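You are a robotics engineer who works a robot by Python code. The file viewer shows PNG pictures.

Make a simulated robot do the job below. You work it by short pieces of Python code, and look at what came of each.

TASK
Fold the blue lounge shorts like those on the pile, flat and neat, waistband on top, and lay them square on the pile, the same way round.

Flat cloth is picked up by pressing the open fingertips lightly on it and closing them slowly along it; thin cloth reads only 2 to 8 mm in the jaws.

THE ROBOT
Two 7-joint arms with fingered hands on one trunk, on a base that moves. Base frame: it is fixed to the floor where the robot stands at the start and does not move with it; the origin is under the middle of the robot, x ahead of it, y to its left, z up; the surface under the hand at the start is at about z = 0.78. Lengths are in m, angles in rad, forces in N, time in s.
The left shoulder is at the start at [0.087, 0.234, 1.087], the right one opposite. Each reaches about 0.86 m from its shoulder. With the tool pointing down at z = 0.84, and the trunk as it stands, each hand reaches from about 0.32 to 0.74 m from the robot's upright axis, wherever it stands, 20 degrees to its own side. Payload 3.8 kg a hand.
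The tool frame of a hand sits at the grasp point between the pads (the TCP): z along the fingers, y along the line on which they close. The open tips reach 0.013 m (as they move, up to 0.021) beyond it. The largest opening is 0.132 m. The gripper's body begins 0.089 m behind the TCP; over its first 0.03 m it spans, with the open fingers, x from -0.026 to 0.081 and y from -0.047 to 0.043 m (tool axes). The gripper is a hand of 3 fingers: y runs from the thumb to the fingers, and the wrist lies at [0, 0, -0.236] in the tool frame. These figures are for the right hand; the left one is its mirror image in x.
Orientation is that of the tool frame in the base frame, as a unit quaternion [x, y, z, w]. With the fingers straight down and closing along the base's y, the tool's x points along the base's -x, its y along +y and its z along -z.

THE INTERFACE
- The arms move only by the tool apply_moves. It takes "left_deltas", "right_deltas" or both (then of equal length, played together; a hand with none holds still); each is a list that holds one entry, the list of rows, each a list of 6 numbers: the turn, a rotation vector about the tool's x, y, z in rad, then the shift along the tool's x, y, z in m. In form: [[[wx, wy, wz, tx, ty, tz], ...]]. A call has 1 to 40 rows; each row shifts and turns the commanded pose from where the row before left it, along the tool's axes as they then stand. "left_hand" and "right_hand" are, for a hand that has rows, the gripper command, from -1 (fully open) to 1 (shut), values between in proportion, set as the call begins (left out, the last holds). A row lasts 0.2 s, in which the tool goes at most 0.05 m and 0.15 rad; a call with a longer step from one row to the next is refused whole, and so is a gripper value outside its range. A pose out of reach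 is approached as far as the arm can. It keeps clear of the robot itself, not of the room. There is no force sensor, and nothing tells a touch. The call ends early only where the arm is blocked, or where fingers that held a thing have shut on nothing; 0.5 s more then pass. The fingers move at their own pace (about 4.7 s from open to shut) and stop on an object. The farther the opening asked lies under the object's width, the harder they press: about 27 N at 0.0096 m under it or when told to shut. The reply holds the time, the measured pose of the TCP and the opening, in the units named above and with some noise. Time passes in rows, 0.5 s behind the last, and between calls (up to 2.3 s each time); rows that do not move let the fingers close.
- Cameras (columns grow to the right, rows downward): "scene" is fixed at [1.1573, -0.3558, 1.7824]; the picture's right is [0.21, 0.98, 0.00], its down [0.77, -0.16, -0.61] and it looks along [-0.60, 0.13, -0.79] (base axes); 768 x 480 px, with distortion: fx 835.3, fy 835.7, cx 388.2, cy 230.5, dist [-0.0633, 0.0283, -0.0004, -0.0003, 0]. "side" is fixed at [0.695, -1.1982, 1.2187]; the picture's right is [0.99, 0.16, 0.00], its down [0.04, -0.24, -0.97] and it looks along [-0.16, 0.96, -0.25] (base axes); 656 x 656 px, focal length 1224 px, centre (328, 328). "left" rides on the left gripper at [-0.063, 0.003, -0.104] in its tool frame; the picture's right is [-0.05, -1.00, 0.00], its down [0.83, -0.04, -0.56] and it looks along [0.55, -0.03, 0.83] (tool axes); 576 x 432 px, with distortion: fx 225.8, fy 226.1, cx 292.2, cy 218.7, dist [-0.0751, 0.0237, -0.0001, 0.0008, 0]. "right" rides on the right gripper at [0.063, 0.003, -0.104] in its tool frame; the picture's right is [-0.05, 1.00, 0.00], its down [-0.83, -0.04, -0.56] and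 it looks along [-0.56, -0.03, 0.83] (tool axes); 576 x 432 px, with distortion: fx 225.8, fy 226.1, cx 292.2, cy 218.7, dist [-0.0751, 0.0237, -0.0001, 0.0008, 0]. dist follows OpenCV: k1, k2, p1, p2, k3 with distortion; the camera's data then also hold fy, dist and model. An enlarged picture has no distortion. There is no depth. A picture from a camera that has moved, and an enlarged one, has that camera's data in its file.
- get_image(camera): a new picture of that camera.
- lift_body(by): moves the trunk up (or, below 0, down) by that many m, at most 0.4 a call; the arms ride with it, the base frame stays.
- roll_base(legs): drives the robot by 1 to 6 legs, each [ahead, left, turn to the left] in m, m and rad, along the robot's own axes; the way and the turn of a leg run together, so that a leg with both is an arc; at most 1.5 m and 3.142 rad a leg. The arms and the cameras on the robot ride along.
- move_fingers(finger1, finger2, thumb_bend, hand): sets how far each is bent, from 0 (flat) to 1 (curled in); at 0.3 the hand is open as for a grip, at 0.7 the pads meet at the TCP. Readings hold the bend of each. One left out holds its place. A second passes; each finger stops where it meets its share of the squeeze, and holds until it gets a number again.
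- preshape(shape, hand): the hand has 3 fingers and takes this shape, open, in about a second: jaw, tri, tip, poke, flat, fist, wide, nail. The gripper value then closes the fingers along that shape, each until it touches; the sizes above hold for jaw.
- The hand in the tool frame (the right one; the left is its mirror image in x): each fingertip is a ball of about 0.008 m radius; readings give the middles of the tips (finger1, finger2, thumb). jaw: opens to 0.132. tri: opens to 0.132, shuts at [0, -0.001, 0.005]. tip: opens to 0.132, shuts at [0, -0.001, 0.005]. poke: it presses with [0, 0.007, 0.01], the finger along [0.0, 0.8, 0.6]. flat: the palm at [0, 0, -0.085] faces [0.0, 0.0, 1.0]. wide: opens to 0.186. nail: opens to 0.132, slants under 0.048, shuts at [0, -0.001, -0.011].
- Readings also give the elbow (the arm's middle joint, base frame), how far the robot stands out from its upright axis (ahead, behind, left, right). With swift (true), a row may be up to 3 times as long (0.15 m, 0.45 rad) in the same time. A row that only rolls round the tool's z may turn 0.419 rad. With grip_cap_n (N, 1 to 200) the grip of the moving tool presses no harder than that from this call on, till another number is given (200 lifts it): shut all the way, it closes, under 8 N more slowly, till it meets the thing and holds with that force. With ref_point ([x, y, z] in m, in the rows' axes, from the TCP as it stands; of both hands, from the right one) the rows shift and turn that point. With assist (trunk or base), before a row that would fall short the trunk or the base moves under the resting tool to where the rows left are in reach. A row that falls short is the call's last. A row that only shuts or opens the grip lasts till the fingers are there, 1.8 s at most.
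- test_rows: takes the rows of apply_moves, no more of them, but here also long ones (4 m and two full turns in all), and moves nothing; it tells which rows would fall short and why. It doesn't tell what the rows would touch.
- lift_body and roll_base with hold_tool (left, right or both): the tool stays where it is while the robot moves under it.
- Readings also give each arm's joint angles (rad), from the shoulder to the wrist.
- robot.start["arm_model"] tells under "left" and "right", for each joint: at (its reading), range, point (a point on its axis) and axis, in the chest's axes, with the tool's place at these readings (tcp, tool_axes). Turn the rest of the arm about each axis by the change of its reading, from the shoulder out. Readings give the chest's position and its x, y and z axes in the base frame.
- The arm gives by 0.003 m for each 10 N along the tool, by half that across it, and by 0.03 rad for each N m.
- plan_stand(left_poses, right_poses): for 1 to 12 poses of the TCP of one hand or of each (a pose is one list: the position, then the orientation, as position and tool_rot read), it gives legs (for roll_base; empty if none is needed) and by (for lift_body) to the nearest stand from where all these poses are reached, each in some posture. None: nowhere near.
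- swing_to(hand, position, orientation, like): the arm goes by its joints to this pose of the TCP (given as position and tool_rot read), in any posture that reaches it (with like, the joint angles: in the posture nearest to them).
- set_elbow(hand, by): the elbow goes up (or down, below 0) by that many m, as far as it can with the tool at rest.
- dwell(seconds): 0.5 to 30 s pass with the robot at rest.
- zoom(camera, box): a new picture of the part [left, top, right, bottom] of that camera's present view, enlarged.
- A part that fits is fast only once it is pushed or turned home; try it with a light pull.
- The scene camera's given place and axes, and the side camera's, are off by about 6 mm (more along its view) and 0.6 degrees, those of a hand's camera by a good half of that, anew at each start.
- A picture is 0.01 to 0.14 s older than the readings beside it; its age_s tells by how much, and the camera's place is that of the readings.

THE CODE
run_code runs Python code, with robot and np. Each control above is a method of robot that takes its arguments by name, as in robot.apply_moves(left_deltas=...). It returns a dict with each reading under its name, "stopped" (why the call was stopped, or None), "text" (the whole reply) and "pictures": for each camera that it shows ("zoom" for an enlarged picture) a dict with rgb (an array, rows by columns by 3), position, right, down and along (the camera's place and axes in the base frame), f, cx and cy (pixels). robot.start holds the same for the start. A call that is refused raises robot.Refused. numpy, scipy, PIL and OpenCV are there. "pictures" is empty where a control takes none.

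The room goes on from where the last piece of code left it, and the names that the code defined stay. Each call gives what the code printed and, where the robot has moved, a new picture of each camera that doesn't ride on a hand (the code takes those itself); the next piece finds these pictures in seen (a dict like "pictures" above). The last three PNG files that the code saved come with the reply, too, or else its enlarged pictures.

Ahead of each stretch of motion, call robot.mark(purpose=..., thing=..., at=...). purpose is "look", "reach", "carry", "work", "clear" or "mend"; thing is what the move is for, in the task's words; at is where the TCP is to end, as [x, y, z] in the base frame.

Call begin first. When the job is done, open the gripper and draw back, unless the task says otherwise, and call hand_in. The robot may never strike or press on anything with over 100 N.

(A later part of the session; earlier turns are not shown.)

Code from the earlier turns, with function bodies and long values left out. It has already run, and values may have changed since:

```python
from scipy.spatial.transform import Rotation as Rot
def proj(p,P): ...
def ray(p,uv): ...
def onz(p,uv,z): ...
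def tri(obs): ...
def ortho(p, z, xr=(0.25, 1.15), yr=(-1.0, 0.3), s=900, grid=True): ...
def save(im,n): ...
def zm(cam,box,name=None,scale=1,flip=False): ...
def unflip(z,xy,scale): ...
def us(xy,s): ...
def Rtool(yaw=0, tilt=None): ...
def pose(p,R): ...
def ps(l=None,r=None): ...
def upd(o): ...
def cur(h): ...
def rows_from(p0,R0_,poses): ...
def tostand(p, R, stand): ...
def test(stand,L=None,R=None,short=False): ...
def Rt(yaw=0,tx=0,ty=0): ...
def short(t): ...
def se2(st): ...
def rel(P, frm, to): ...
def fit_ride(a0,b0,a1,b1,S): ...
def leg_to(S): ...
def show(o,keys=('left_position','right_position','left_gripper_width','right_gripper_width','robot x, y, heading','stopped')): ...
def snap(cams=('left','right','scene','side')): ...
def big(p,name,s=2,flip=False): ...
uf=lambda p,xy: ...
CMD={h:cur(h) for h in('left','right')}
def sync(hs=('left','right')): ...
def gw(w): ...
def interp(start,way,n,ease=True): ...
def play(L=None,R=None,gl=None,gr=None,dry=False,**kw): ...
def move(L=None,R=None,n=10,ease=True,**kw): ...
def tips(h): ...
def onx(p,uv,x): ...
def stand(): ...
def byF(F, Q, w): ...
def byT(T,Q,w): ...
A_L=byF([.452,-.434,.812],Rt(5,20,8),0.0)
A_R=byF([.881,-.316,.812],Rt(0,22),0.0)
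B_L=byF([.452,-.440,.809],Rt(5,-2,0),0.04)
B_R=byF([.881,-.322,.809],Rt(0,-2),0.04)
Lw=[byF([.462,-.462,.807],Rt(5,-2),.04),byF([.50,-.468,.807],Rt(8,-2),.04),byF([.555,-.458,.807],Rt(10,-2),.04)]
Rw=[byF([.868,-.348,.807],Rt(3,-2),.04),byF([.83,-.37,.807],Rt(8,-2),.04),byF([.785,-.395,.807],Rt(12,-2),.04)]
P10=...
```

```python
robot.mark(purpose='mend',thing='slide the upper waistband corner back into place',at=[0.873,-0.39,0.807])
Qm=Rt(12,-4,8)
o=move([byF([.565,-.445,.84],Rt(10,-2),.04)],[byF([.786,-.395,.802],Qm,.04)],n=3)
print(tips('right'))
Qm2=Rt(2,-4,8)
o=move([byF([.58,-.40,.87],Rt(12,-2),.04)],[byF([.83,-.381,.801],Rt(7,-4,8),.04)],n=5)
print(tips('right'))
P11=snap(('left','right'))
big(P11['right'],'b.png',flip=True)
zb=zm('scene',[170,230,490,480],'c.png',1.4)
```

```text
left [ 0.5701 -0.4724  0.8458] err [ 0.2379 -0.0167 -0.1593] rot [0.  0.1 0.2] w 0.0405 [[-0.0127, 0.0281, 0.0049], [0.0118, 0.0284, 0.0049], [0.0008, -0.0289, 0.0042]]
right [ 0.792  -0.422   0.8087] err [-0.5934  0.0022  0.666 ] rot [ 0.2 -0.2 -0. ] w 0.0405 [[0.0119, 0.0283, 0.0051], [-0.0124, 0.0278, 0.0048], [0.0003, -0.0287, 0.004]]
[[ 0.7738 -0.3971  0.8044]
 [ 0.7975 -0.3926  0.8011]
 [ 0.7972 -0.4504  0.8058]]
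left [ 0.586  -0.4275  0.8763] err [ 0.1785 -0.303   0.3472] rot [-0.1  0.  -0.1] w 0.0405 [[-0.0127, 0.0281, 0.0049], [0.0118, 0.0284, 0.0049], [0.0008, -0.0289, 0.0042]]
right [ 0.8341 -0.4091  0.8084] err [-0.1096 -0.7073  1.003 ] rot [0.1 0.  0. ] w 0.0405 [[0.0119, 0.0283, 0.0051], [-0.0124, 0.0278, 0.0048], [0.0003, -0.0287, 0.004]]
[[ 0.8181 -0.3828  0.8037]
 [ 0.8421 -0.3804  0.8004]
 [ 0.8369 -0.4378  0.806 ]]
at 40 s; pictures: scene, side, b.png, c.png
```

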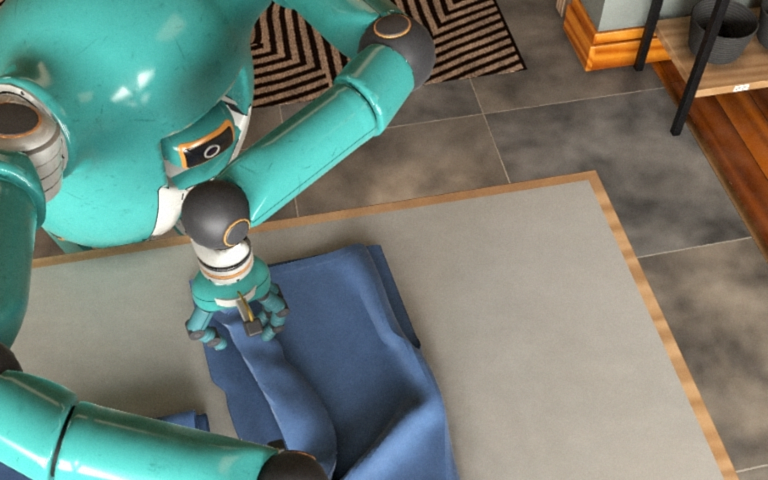

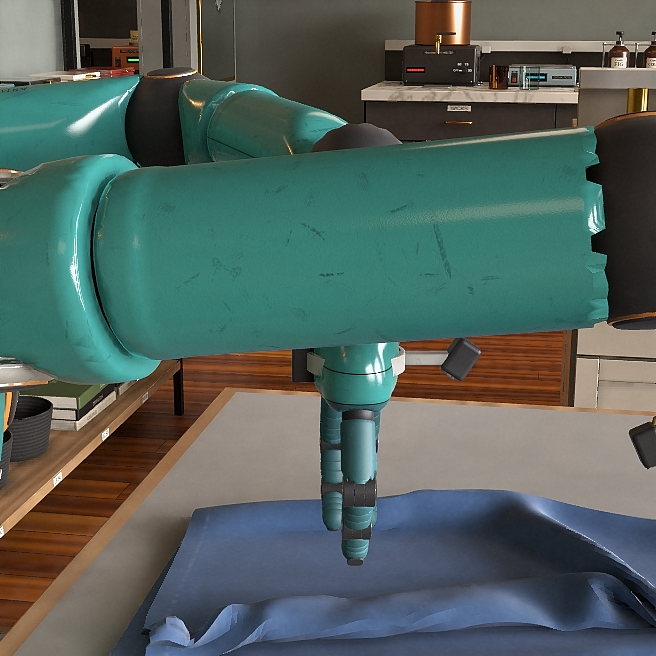

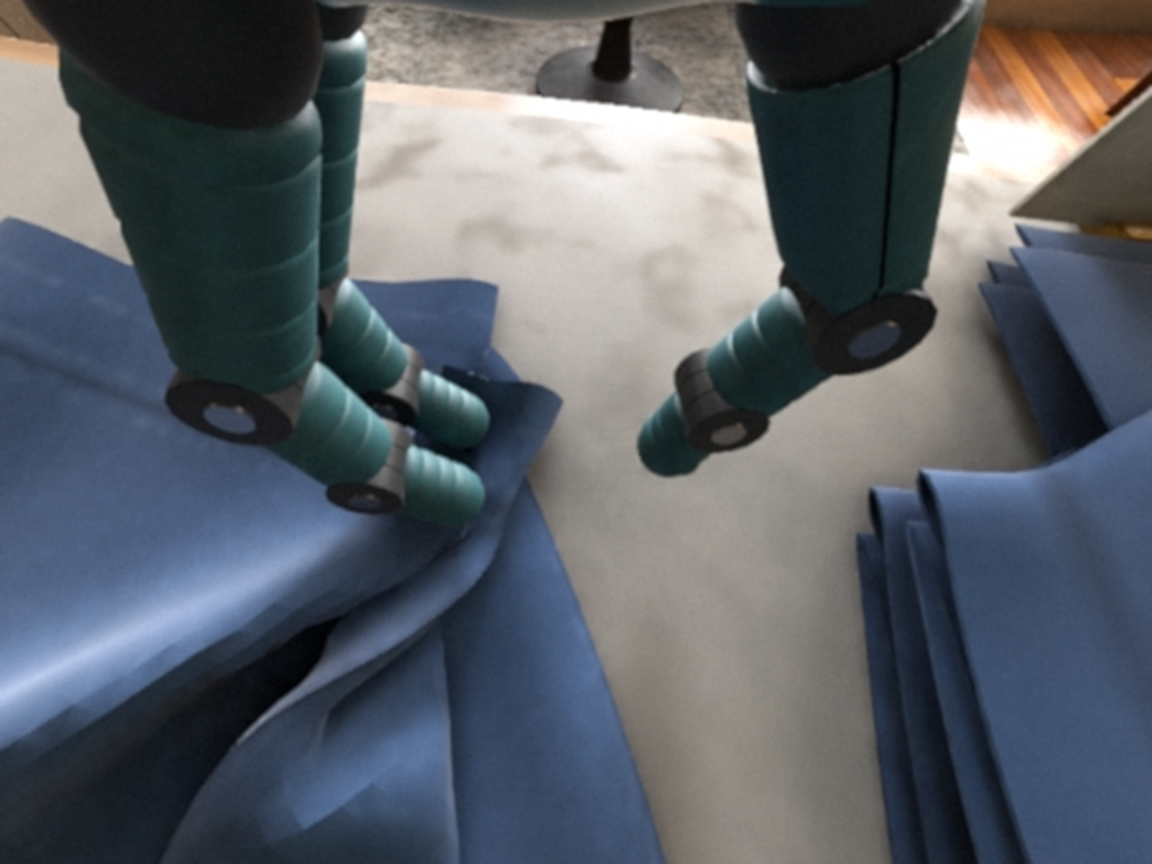

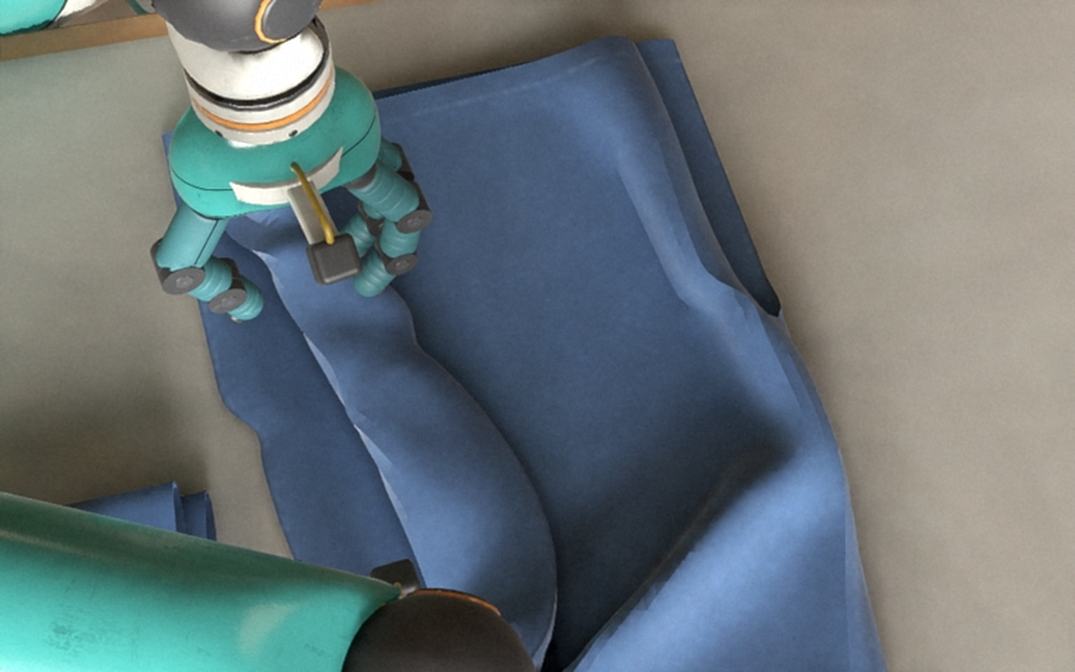

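```python
p=P11['right']
c1=onz(p,uf(p,(562,401)),0.802); c0=onz(p,uf(p,(499,286)),0.795); print(c1,c0,onz(p,uf(p,(10,217)),0.80))
d=c0-c1; d[2]=0
F=np.array([.83,-.381,.801])+d+[0.002,0,-0.001]; print(F)
o=move(None,[byF(F,Rt(0,-4,8),.04)],n=5)
print(tips('right'))
P12=snap(('left','right'))
big(P12['left'],'a.png');big(P12['right'],'b.png',flip=True)
zb=zm('scene',[170,230,490,480],'c.png',1.4)
```

```text
[ 0.8512 -0.4071  0.802 ] [ 0.8994 -0.381   0.795 ] [ 0.9071 -0.2012  0.8   ]
[ 0.8801 -0.3549  0.8   ]
left [ 0.5861 -0.4277  0.8762] err [ 0.2785 -0.503   0.2472] rot [0.  0.  0.1] w 0.0405 [[-0.0127, 0.0281, 0.0049], [0.0118, 0.0284, 0.0049], [0.0008, -0.0289, 0.0042]]
right [ 0.8804 -0.3835  0.8075] err [-0.5814 -1.0257  0.614 ] rot [-0.1  0.1  0. ] w 0.0405 [[0.0119, 0.0283, 0.0051], [-0.0124, 0.0278, 0.0048], [0.0003, -0.0287, 0.004]]
[[ 0.8678 -0.3556  0.8021]
 [ 0.8919 -0.3562  0.799 ]
 [ 0.8797 -0.4124  0.8057]]
at 42 s; pictures: scene, side, a.png, b.png, c.png
```

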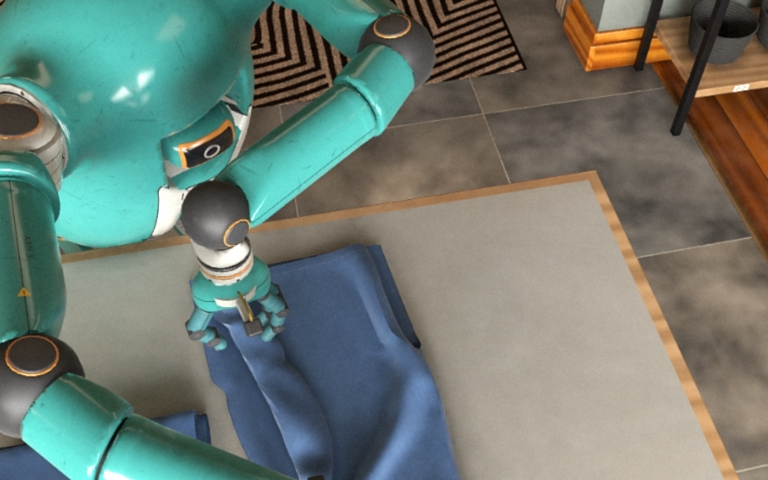

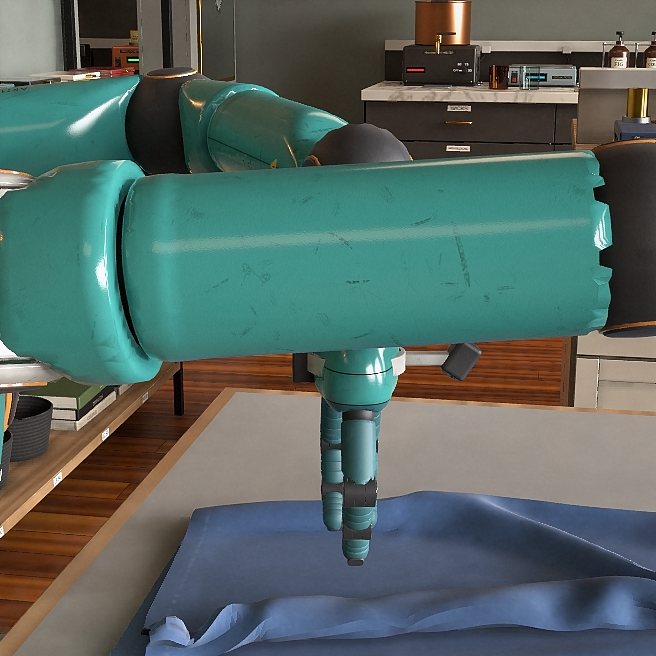

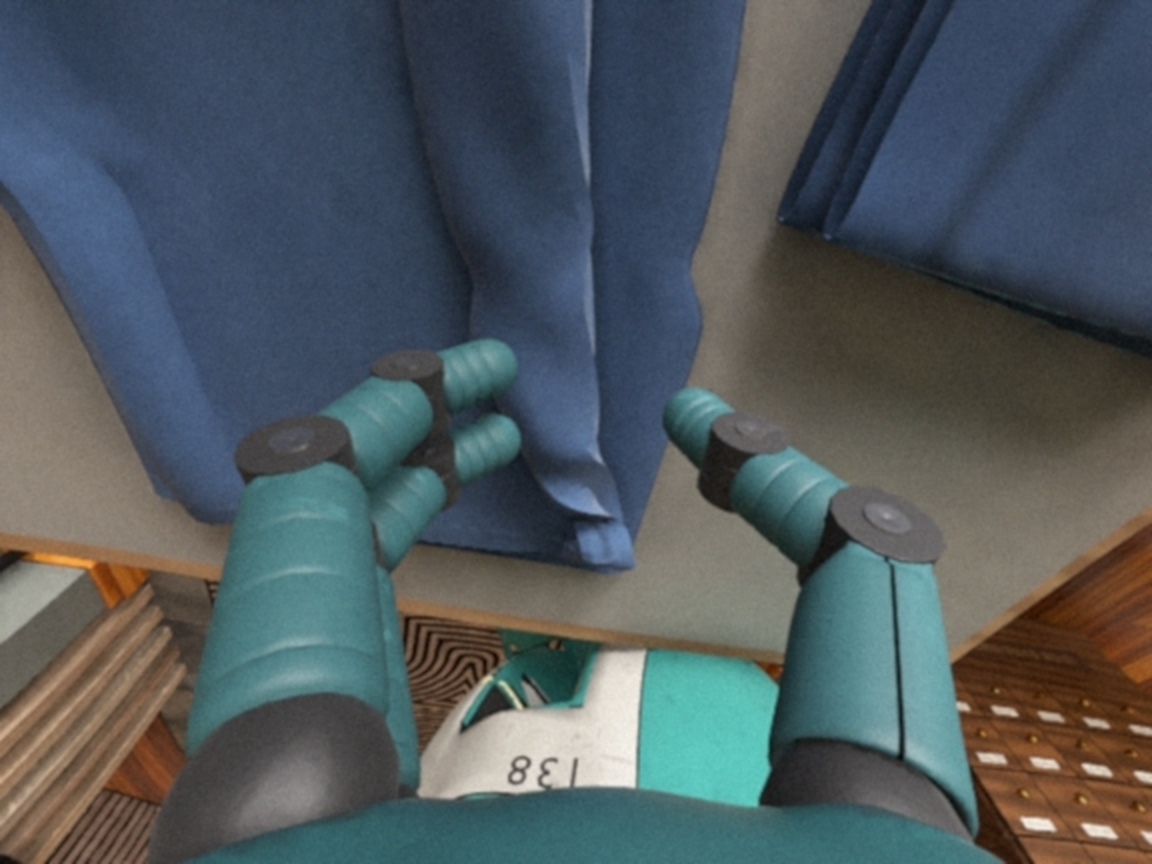

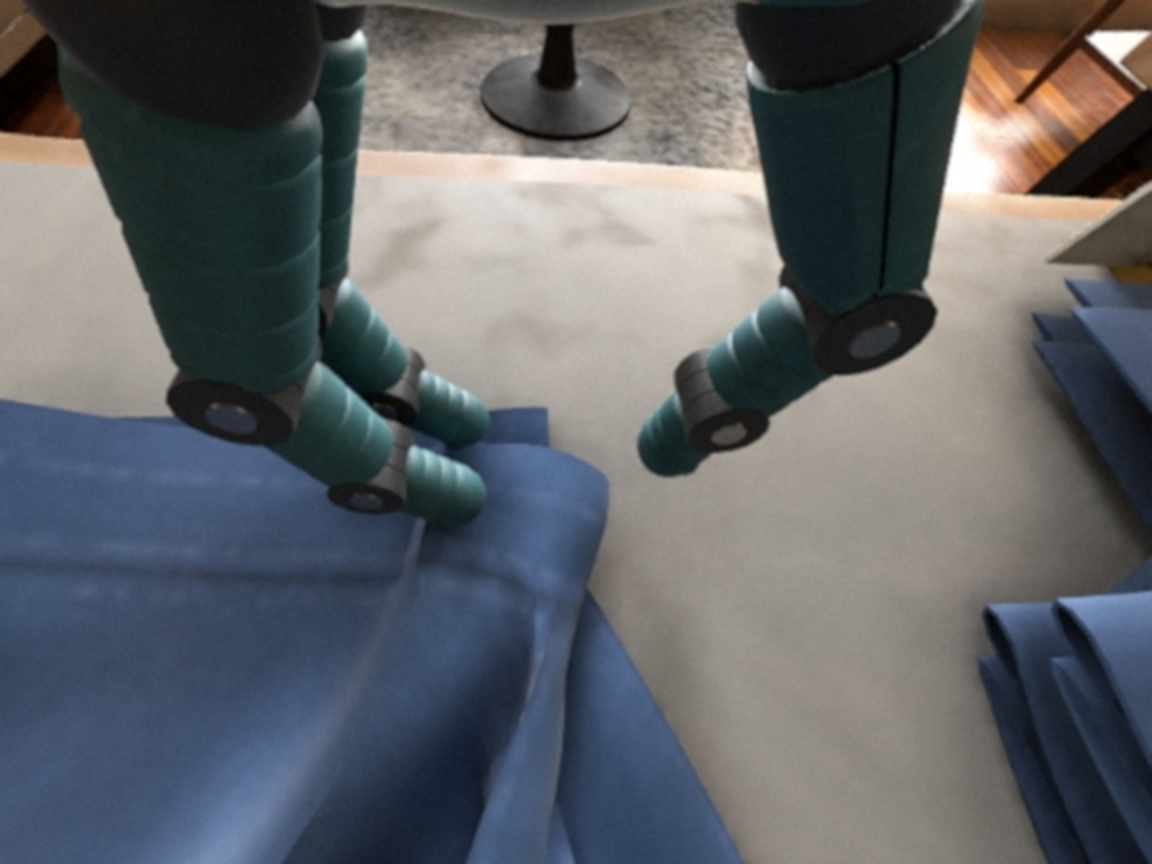

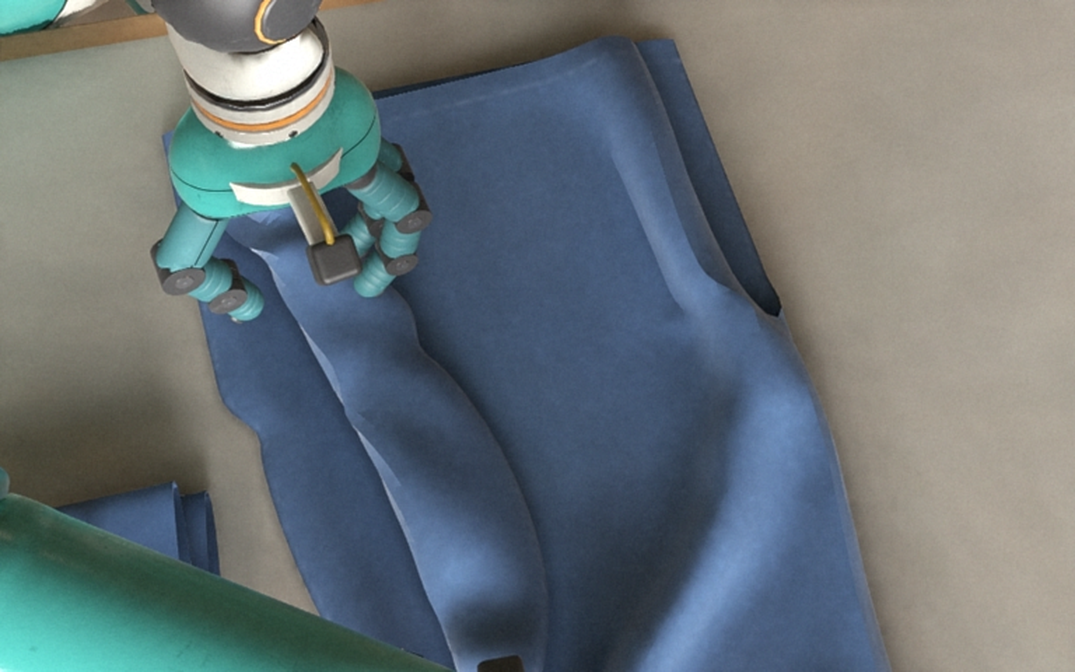

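```python
save(ortho(seen['scene'],0.80,xr=(0.38,0.85),yr=(-0.6,-0.15),s=1900),'a.png')
save(ortho(P12['left'],0.80,xr=(0.38,0.85),yr=(-0.6,-0.15),s=1900),'b.png')
za=zm('left',[170,30,380,290],'c.png',2)
```

```text
at 42 s; pictures: a.png, b.png, c.png
```

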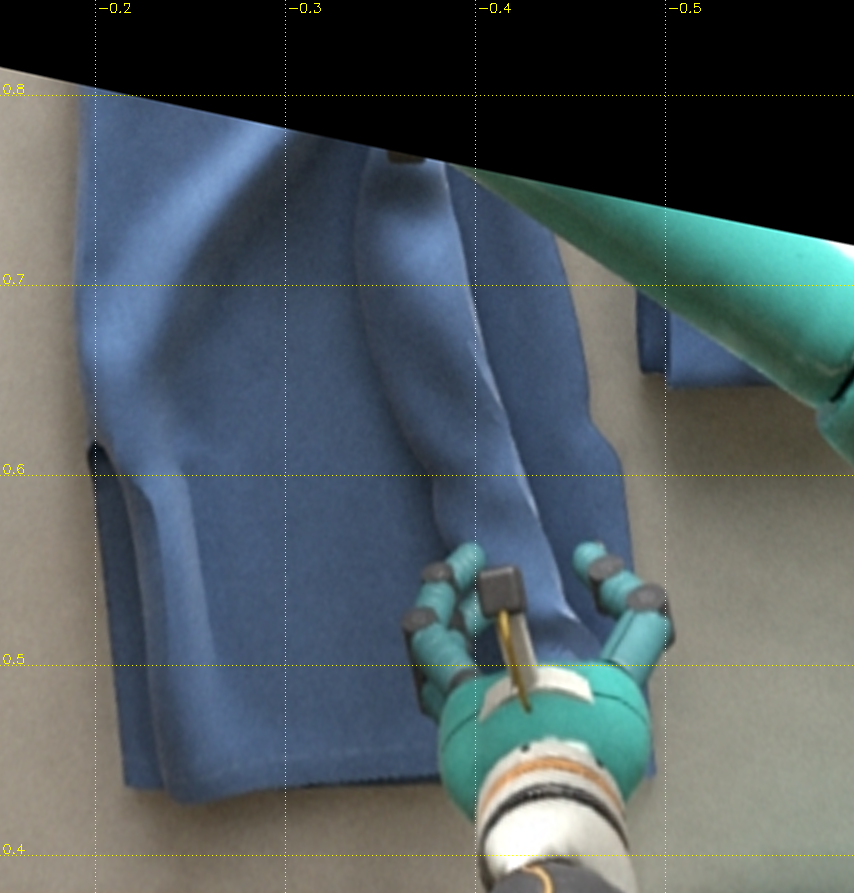

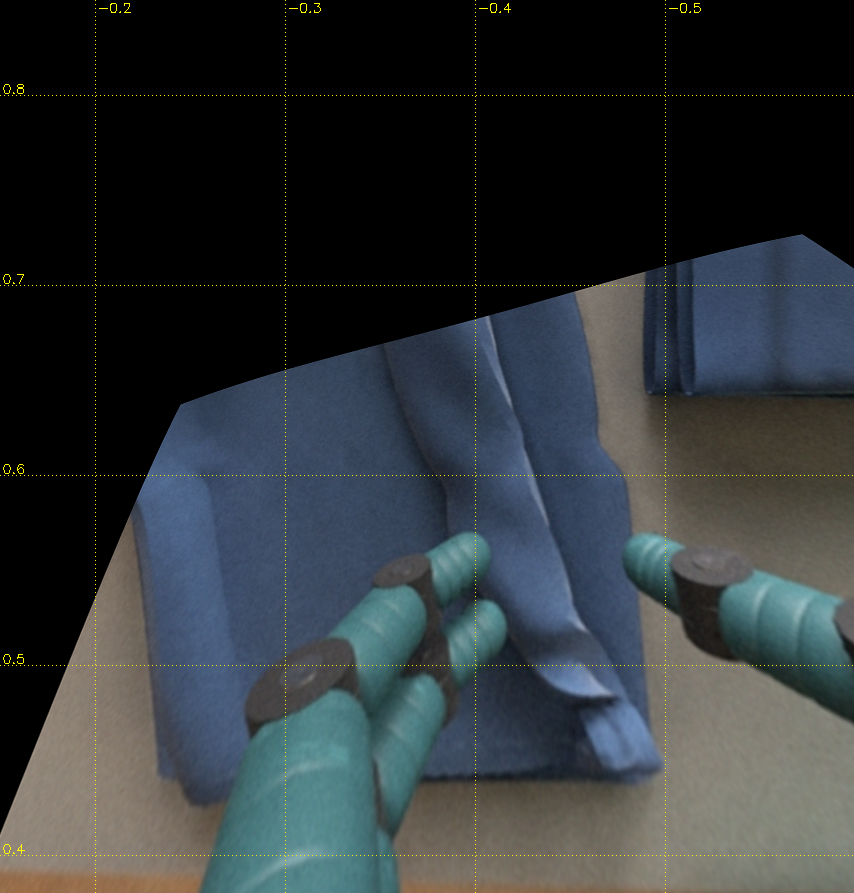

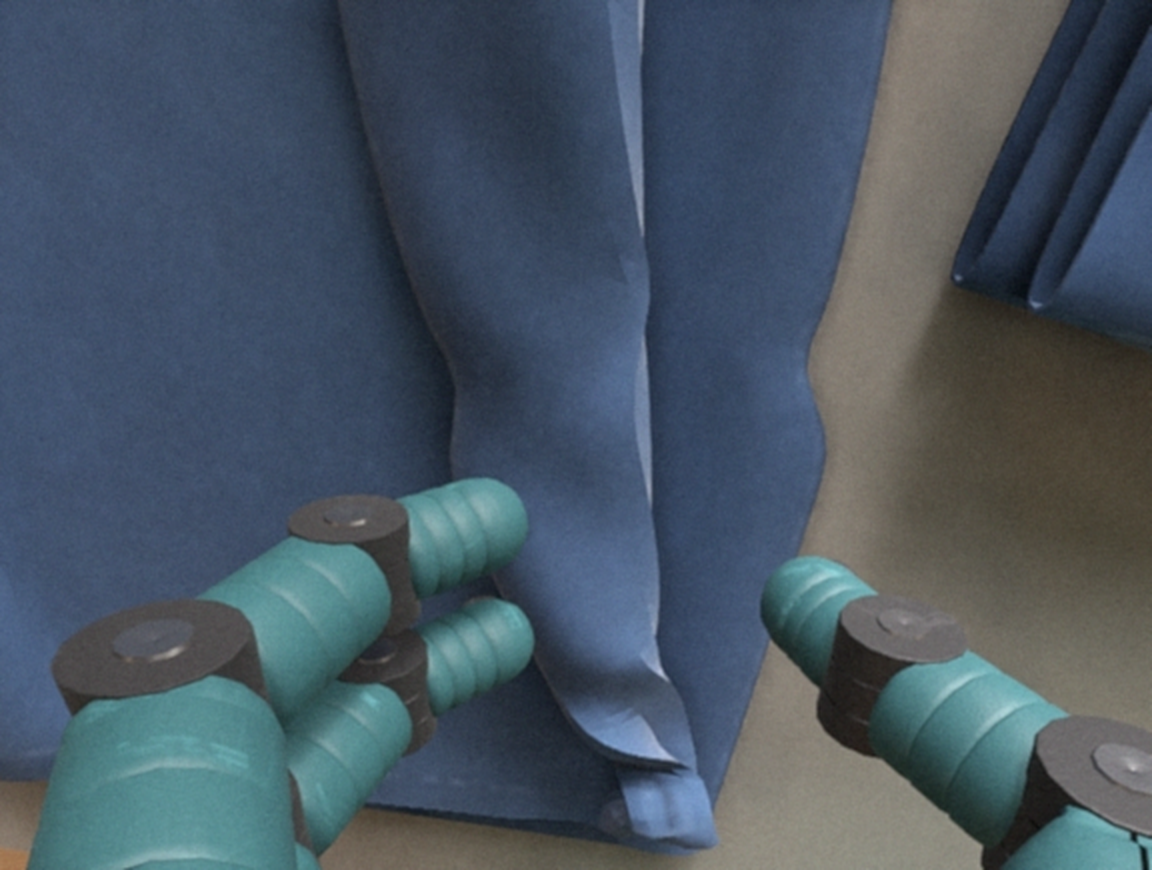

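```python
def Ry(yaw,tilt=0,lean=0):
    # tilt and lean about the hand's own horizontal axes, then yaw
    return Rot.from_euler('z',yaw,degrees=True)*Rt(0,tilt,lean)
robot.mark(purpose='mend',thing='turn the flap of the side seam open',at=[0.57,-0.50,0.83])
QLs=Ry(22,-18); QRs=Ry(15,-18); W=0.08
FL=np.array([.543,-.371,.802]); FR=np.array([.732,-.319,.8005]); nn=np.array([.26,-.966,0]); up=np.array([0,0,1.])
Lw=[byF(FL+.03*up,QLs,W),byF(FL,QLs,W)]
Rw=[byF([.878,-.352,.835],Rt(0,-4,8),.045),byF([.80,-.325,.85],Ry(8,-12,3),.06),byF(FR+.03*up,QRs,W),byF(FR,QRs,W)]
L=interp(CMD['left'],Lw,14); R=interp(CMD['right'],Rw,14)
L2=interp(L[-1],[byF(FL+.026*nn,QLs,W)],3,False); R2=interp(R[-1],[byF(FR+.026*nn,QRs,W)],3,False)
if play(L+L2+[byF(FL+.11*nn+.02*up,QLs,W)],R+R2+[byF(FR+.11*nn+.02*up,QRs,W)],dry=True):
    o=play(L+L2,R+R2,gl=gw(W),gr=gw(W))
    print(tips('left'),tips('right'))
    P13=snap(('left','right'))
    big(P13['left'],'a.png');big(P13['right'],'b.png',flip=True)
    zc=zm('side',[200,440,656,656],'c.png',1.6)
```

```text
every row is in reach
left [ 0.5666 -0.4375  0.8211] err [ 0.3177 -0.49   -0.4881] rot [0.1 0.  0.1] w 0.0792 [[-0.0124, 0.048, 0.0048], [0.0122, 0.0471, 0.0053], [0.0002, -0.0494, 0.0046]]
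right [ 0.7501 -0.3873  0.8207] err [-0.0754 -0.5812  0.6119] rot [ 0.  -0.1  0.3] w 0.0792 [[0.0121, 0.048, 0.0048], [-0.0118, 0.0477, 0.0052], [-0.0004, -0.0493, 0.0044]]
[[ 0.5615 -0.3919  0.8017]
 [ 0.5391 -0.4021  0.8015]
 [ 0.5846 -0.4824  0.8319]] [[ 0.7268 -0.3479  0.8013]
 [ 0.75   -0.342   0.801 ]
 [ 0.7632 -0.4337  0.8318]]
at 45 s; pictures: scene, side, a.png, b.png, c.png
```

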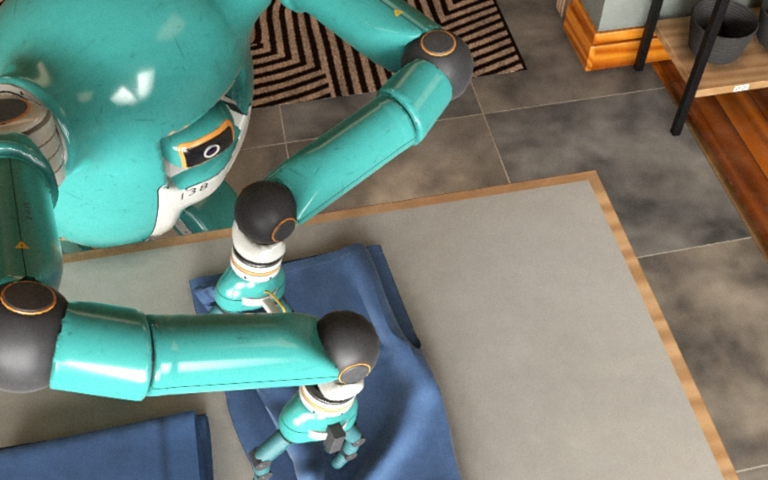

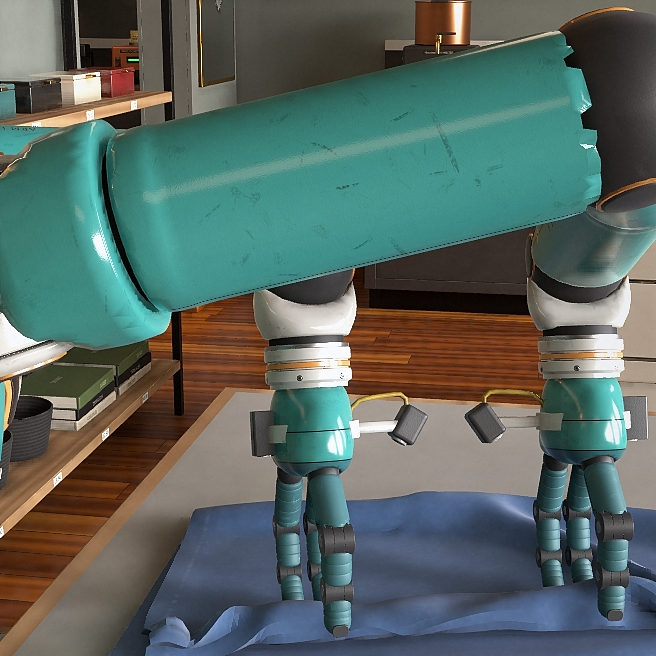

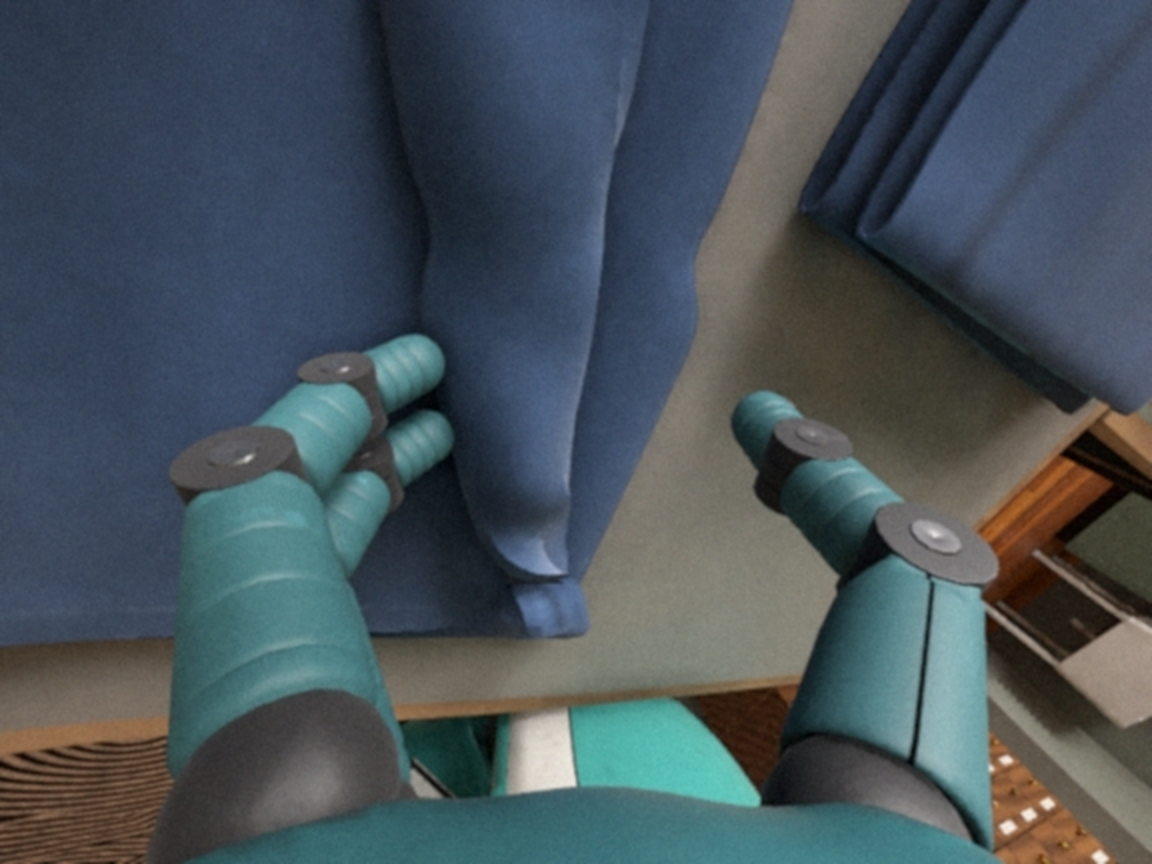

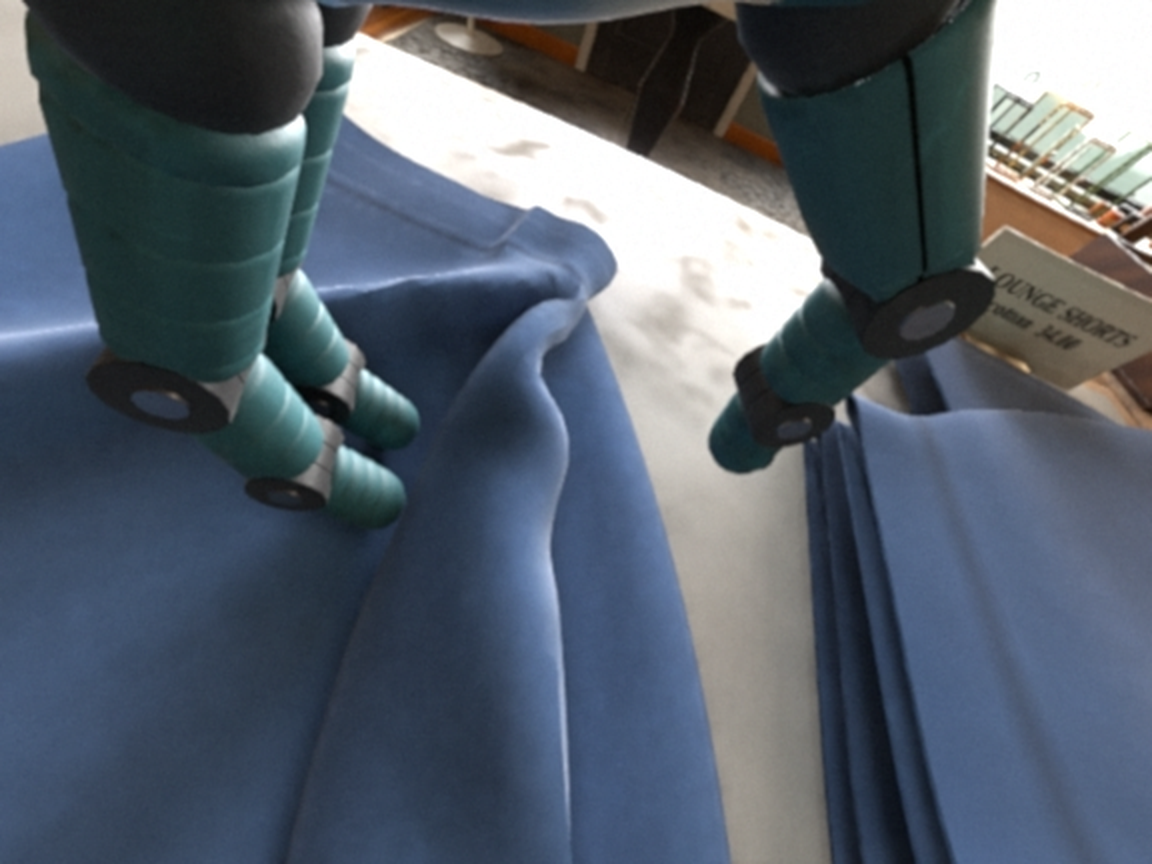

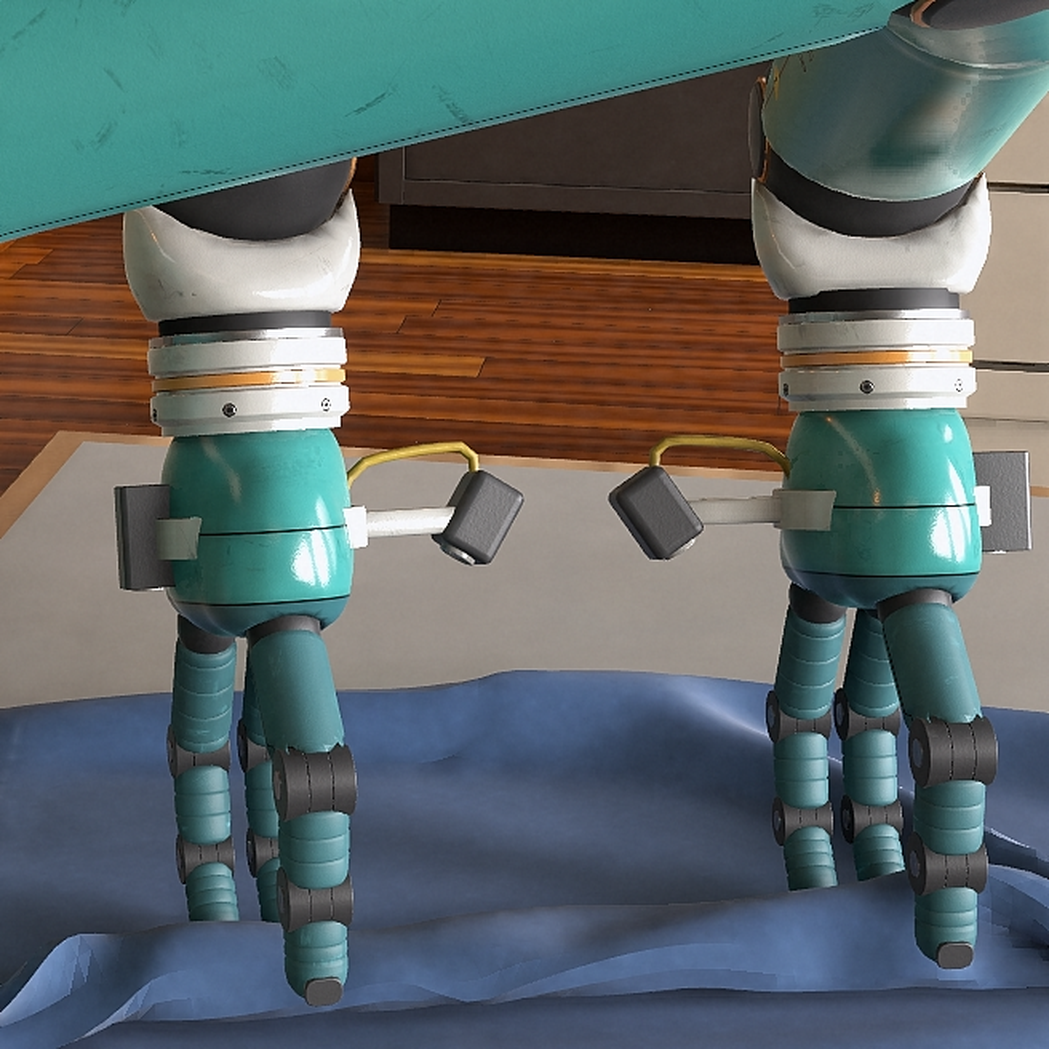

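```python
o=move([byF(FL+.066*nn+.003*up,QLs,W)],[byF(FR+.068*nn+.003*up,QRs,W)],n=6,ease=False)
print(tips('left'),tips('right'))
P14=snap(('left','right'))
big(P14['left'],'a.png');big(P14['right'],'b.png',flip=True)
zc=zm('side',[120,440,656,656],'c.png',1.6)
```

```text
left [ 0.5773 -0.4756  0.8247] err [0.6177 0.05   0.1119] rot [0.1 0.  0.1] w 0.0792 [[-0.0124, 0.048, 0.0048], [0.0122, 0.0471, 0.0053], [0.0002, -0.0494, 0.0046]]
right [ 0.7608 -0.4277  0.8233] err [-0.2954 -0.4092  0.2119] rot [ 0.  -0.1  0.3] w 0.0792 [[0.0121, 0.048, 0.0048], [-0.0118, 0.0477, 0.0052], [-0.0004, -0.0493, 0.0044]]
[[ 0.5722 -0.43    0.8053]
 [ 0.5498 -0.4402  0.8051]
 [ 0.5953 -0.5205  0.8355]] [[ 0.7375 -0.3883  0.8039]
 [ 0.7607 -0.3824  0.8036]
 [ 0.7739 -0.4741  0.8344]]
at 47 s; pictures: scene, side, a.png, b.png, c.png
```

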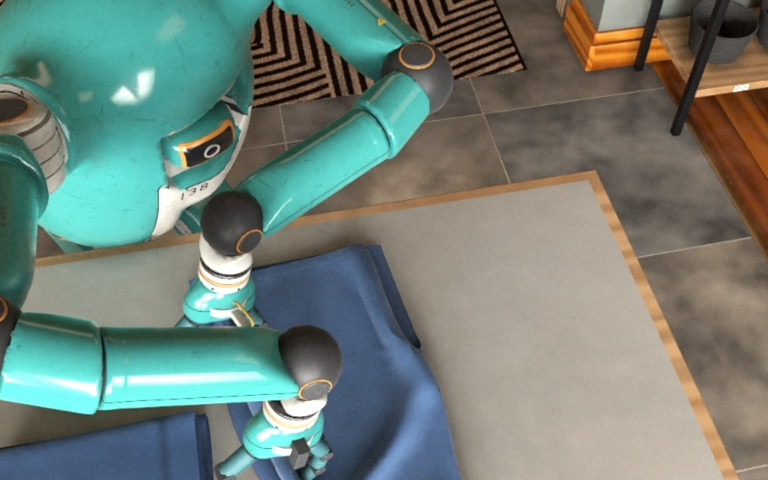

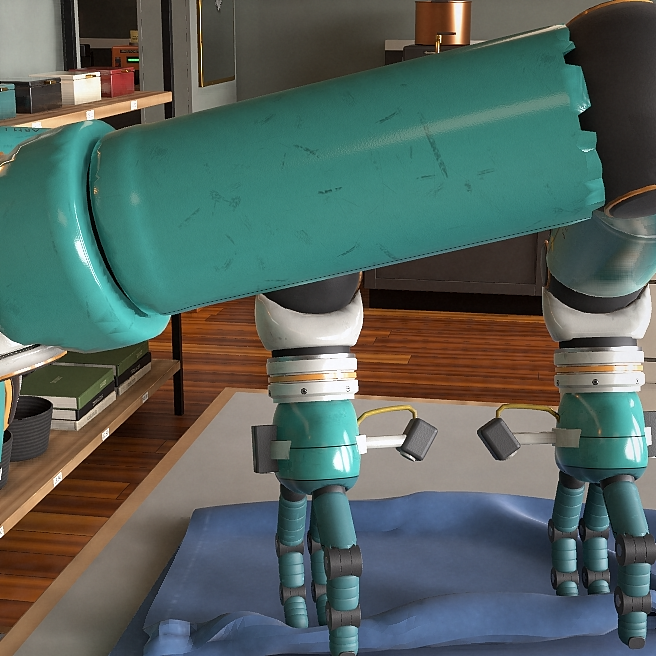

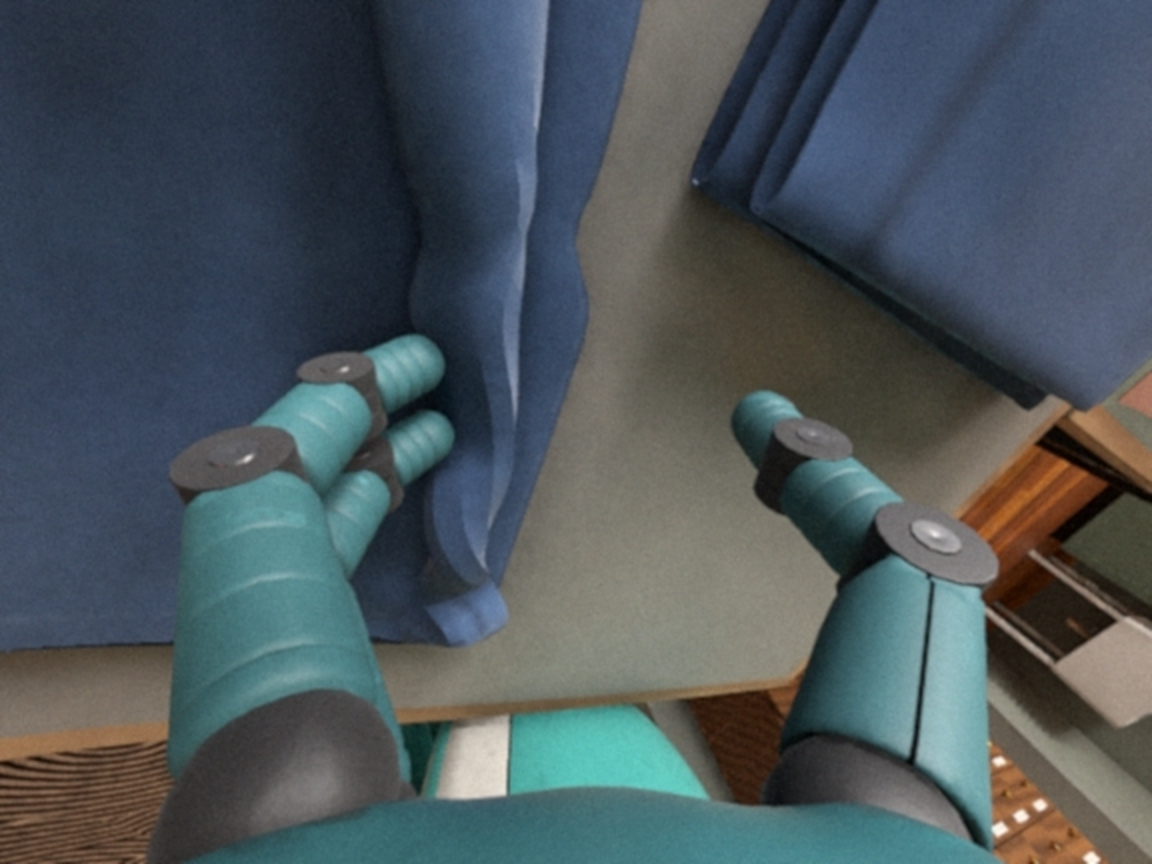

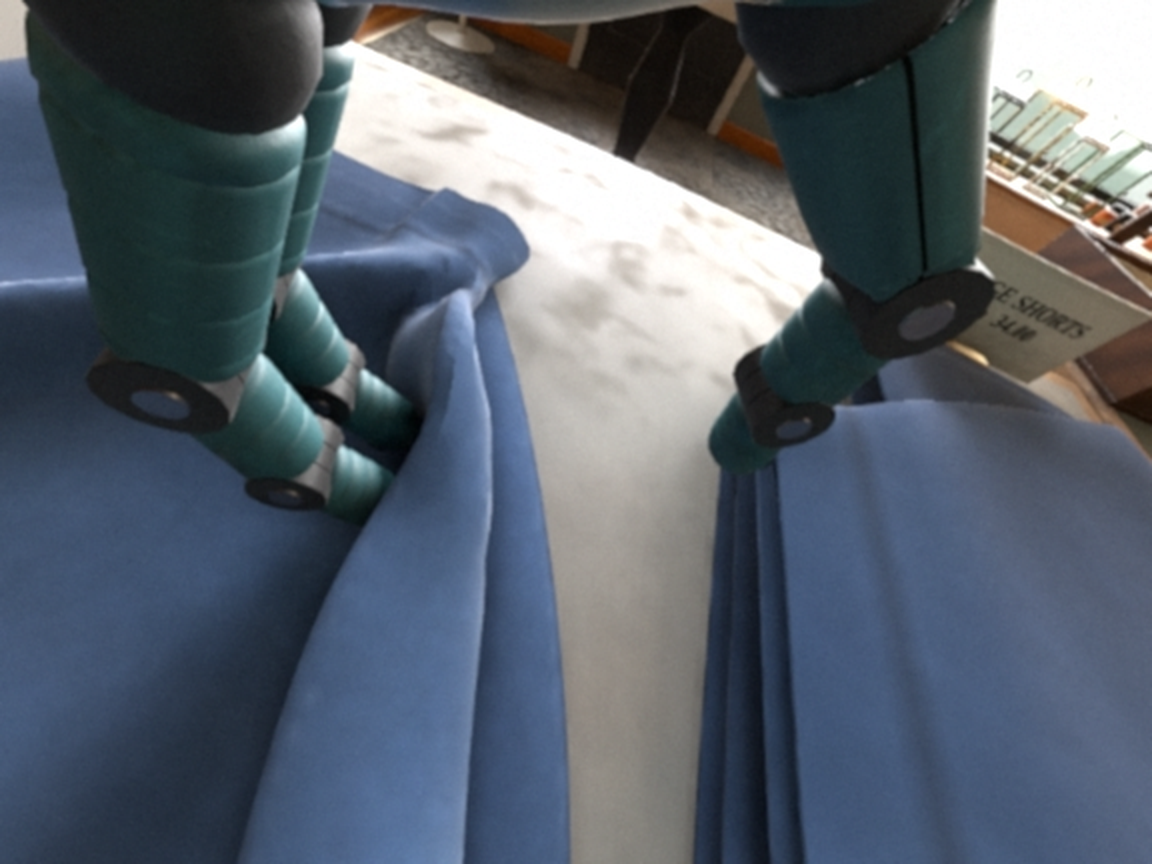

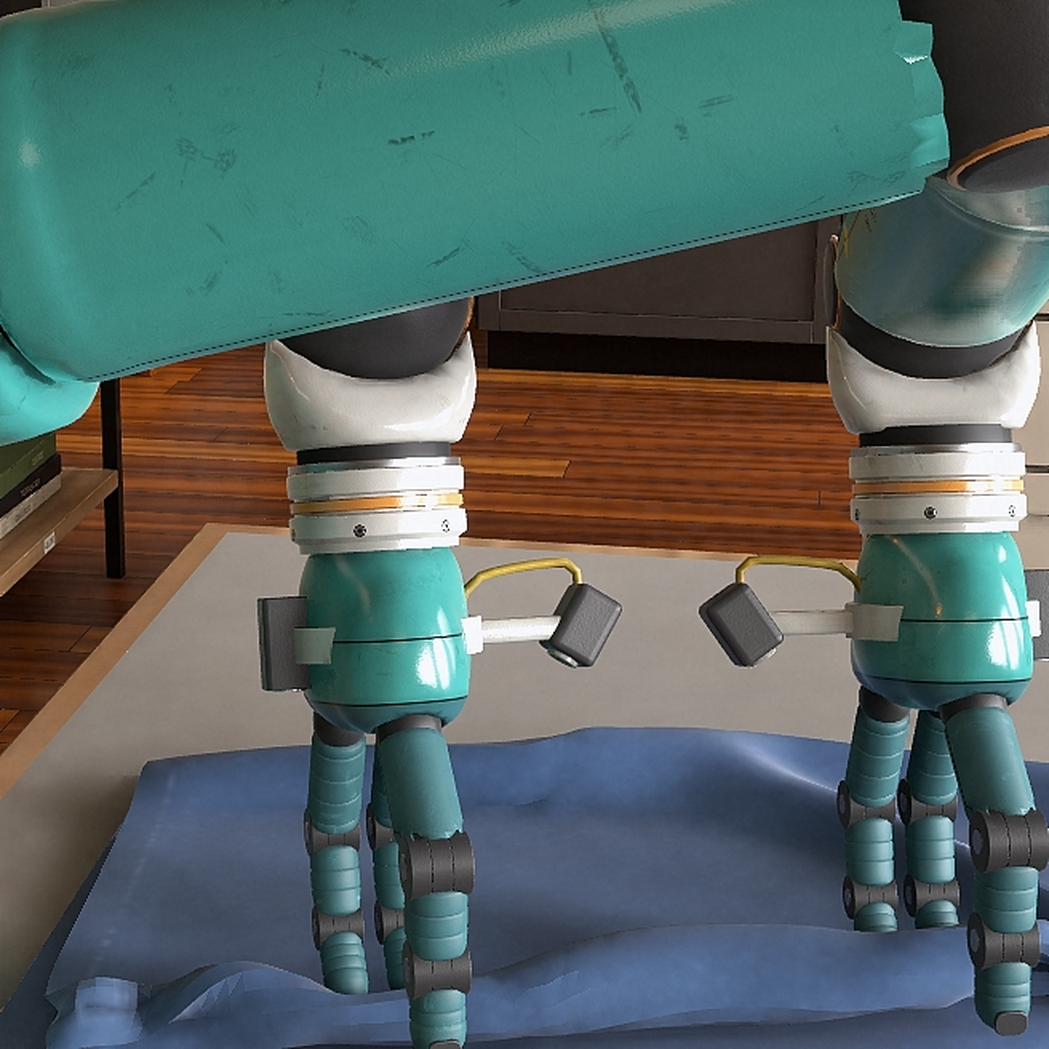

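```python
o=move([byF(FL+.104*nn+.003*up+[-.004,0,0],QLs,W)],[byF(FR+.108*nn+.012*up+[-.006,0,0],QRs,W)],n=6,ease=False)
print(tips('left'),tips('right'))
P15=snap(('left','right'))
big(P15['left'],'a.png');big(P15['right'],'b.png',flip=True)
zc=zm('side',[120,440,656,656],'c.png',1.6)
```

```text
left [ 0.5832 -0.5122  0.8244] err [ 0.6377  0.158  -0.1881] rot [0.1 0.  0.1] w 0.0792 [[-0.0124, 0.048, 0.0048], [0.0122, 0.0471, 0.0053], [0.0002, -0.0494, 0.0046]]
right [ 0.765  -0.4663  0.8318] err [-0.4954 -0.3692 -0.2881] rot [-0.1 -0.1  0.4] w 0.0792 [[0.0121, 0.048, 0.0048], [-0.0118, 0.0477, 0.0052], [-0.0004, -0.0493, 0.0044]]
[[ 0.5781 -0.4666  0.805 ]
 [ 0.5557 -0.4768  0.8048]
 [ 0.6012 -0.5571  0.8352]] [[ 0.7417 -0.427   0.8123]
 [ 0.7648 -0.421   0.812 ]
 [ 0.7782 -0.5127  0.843 ]]
at 49 s; pictures: scene, side, a.png, b.png, c.png
```

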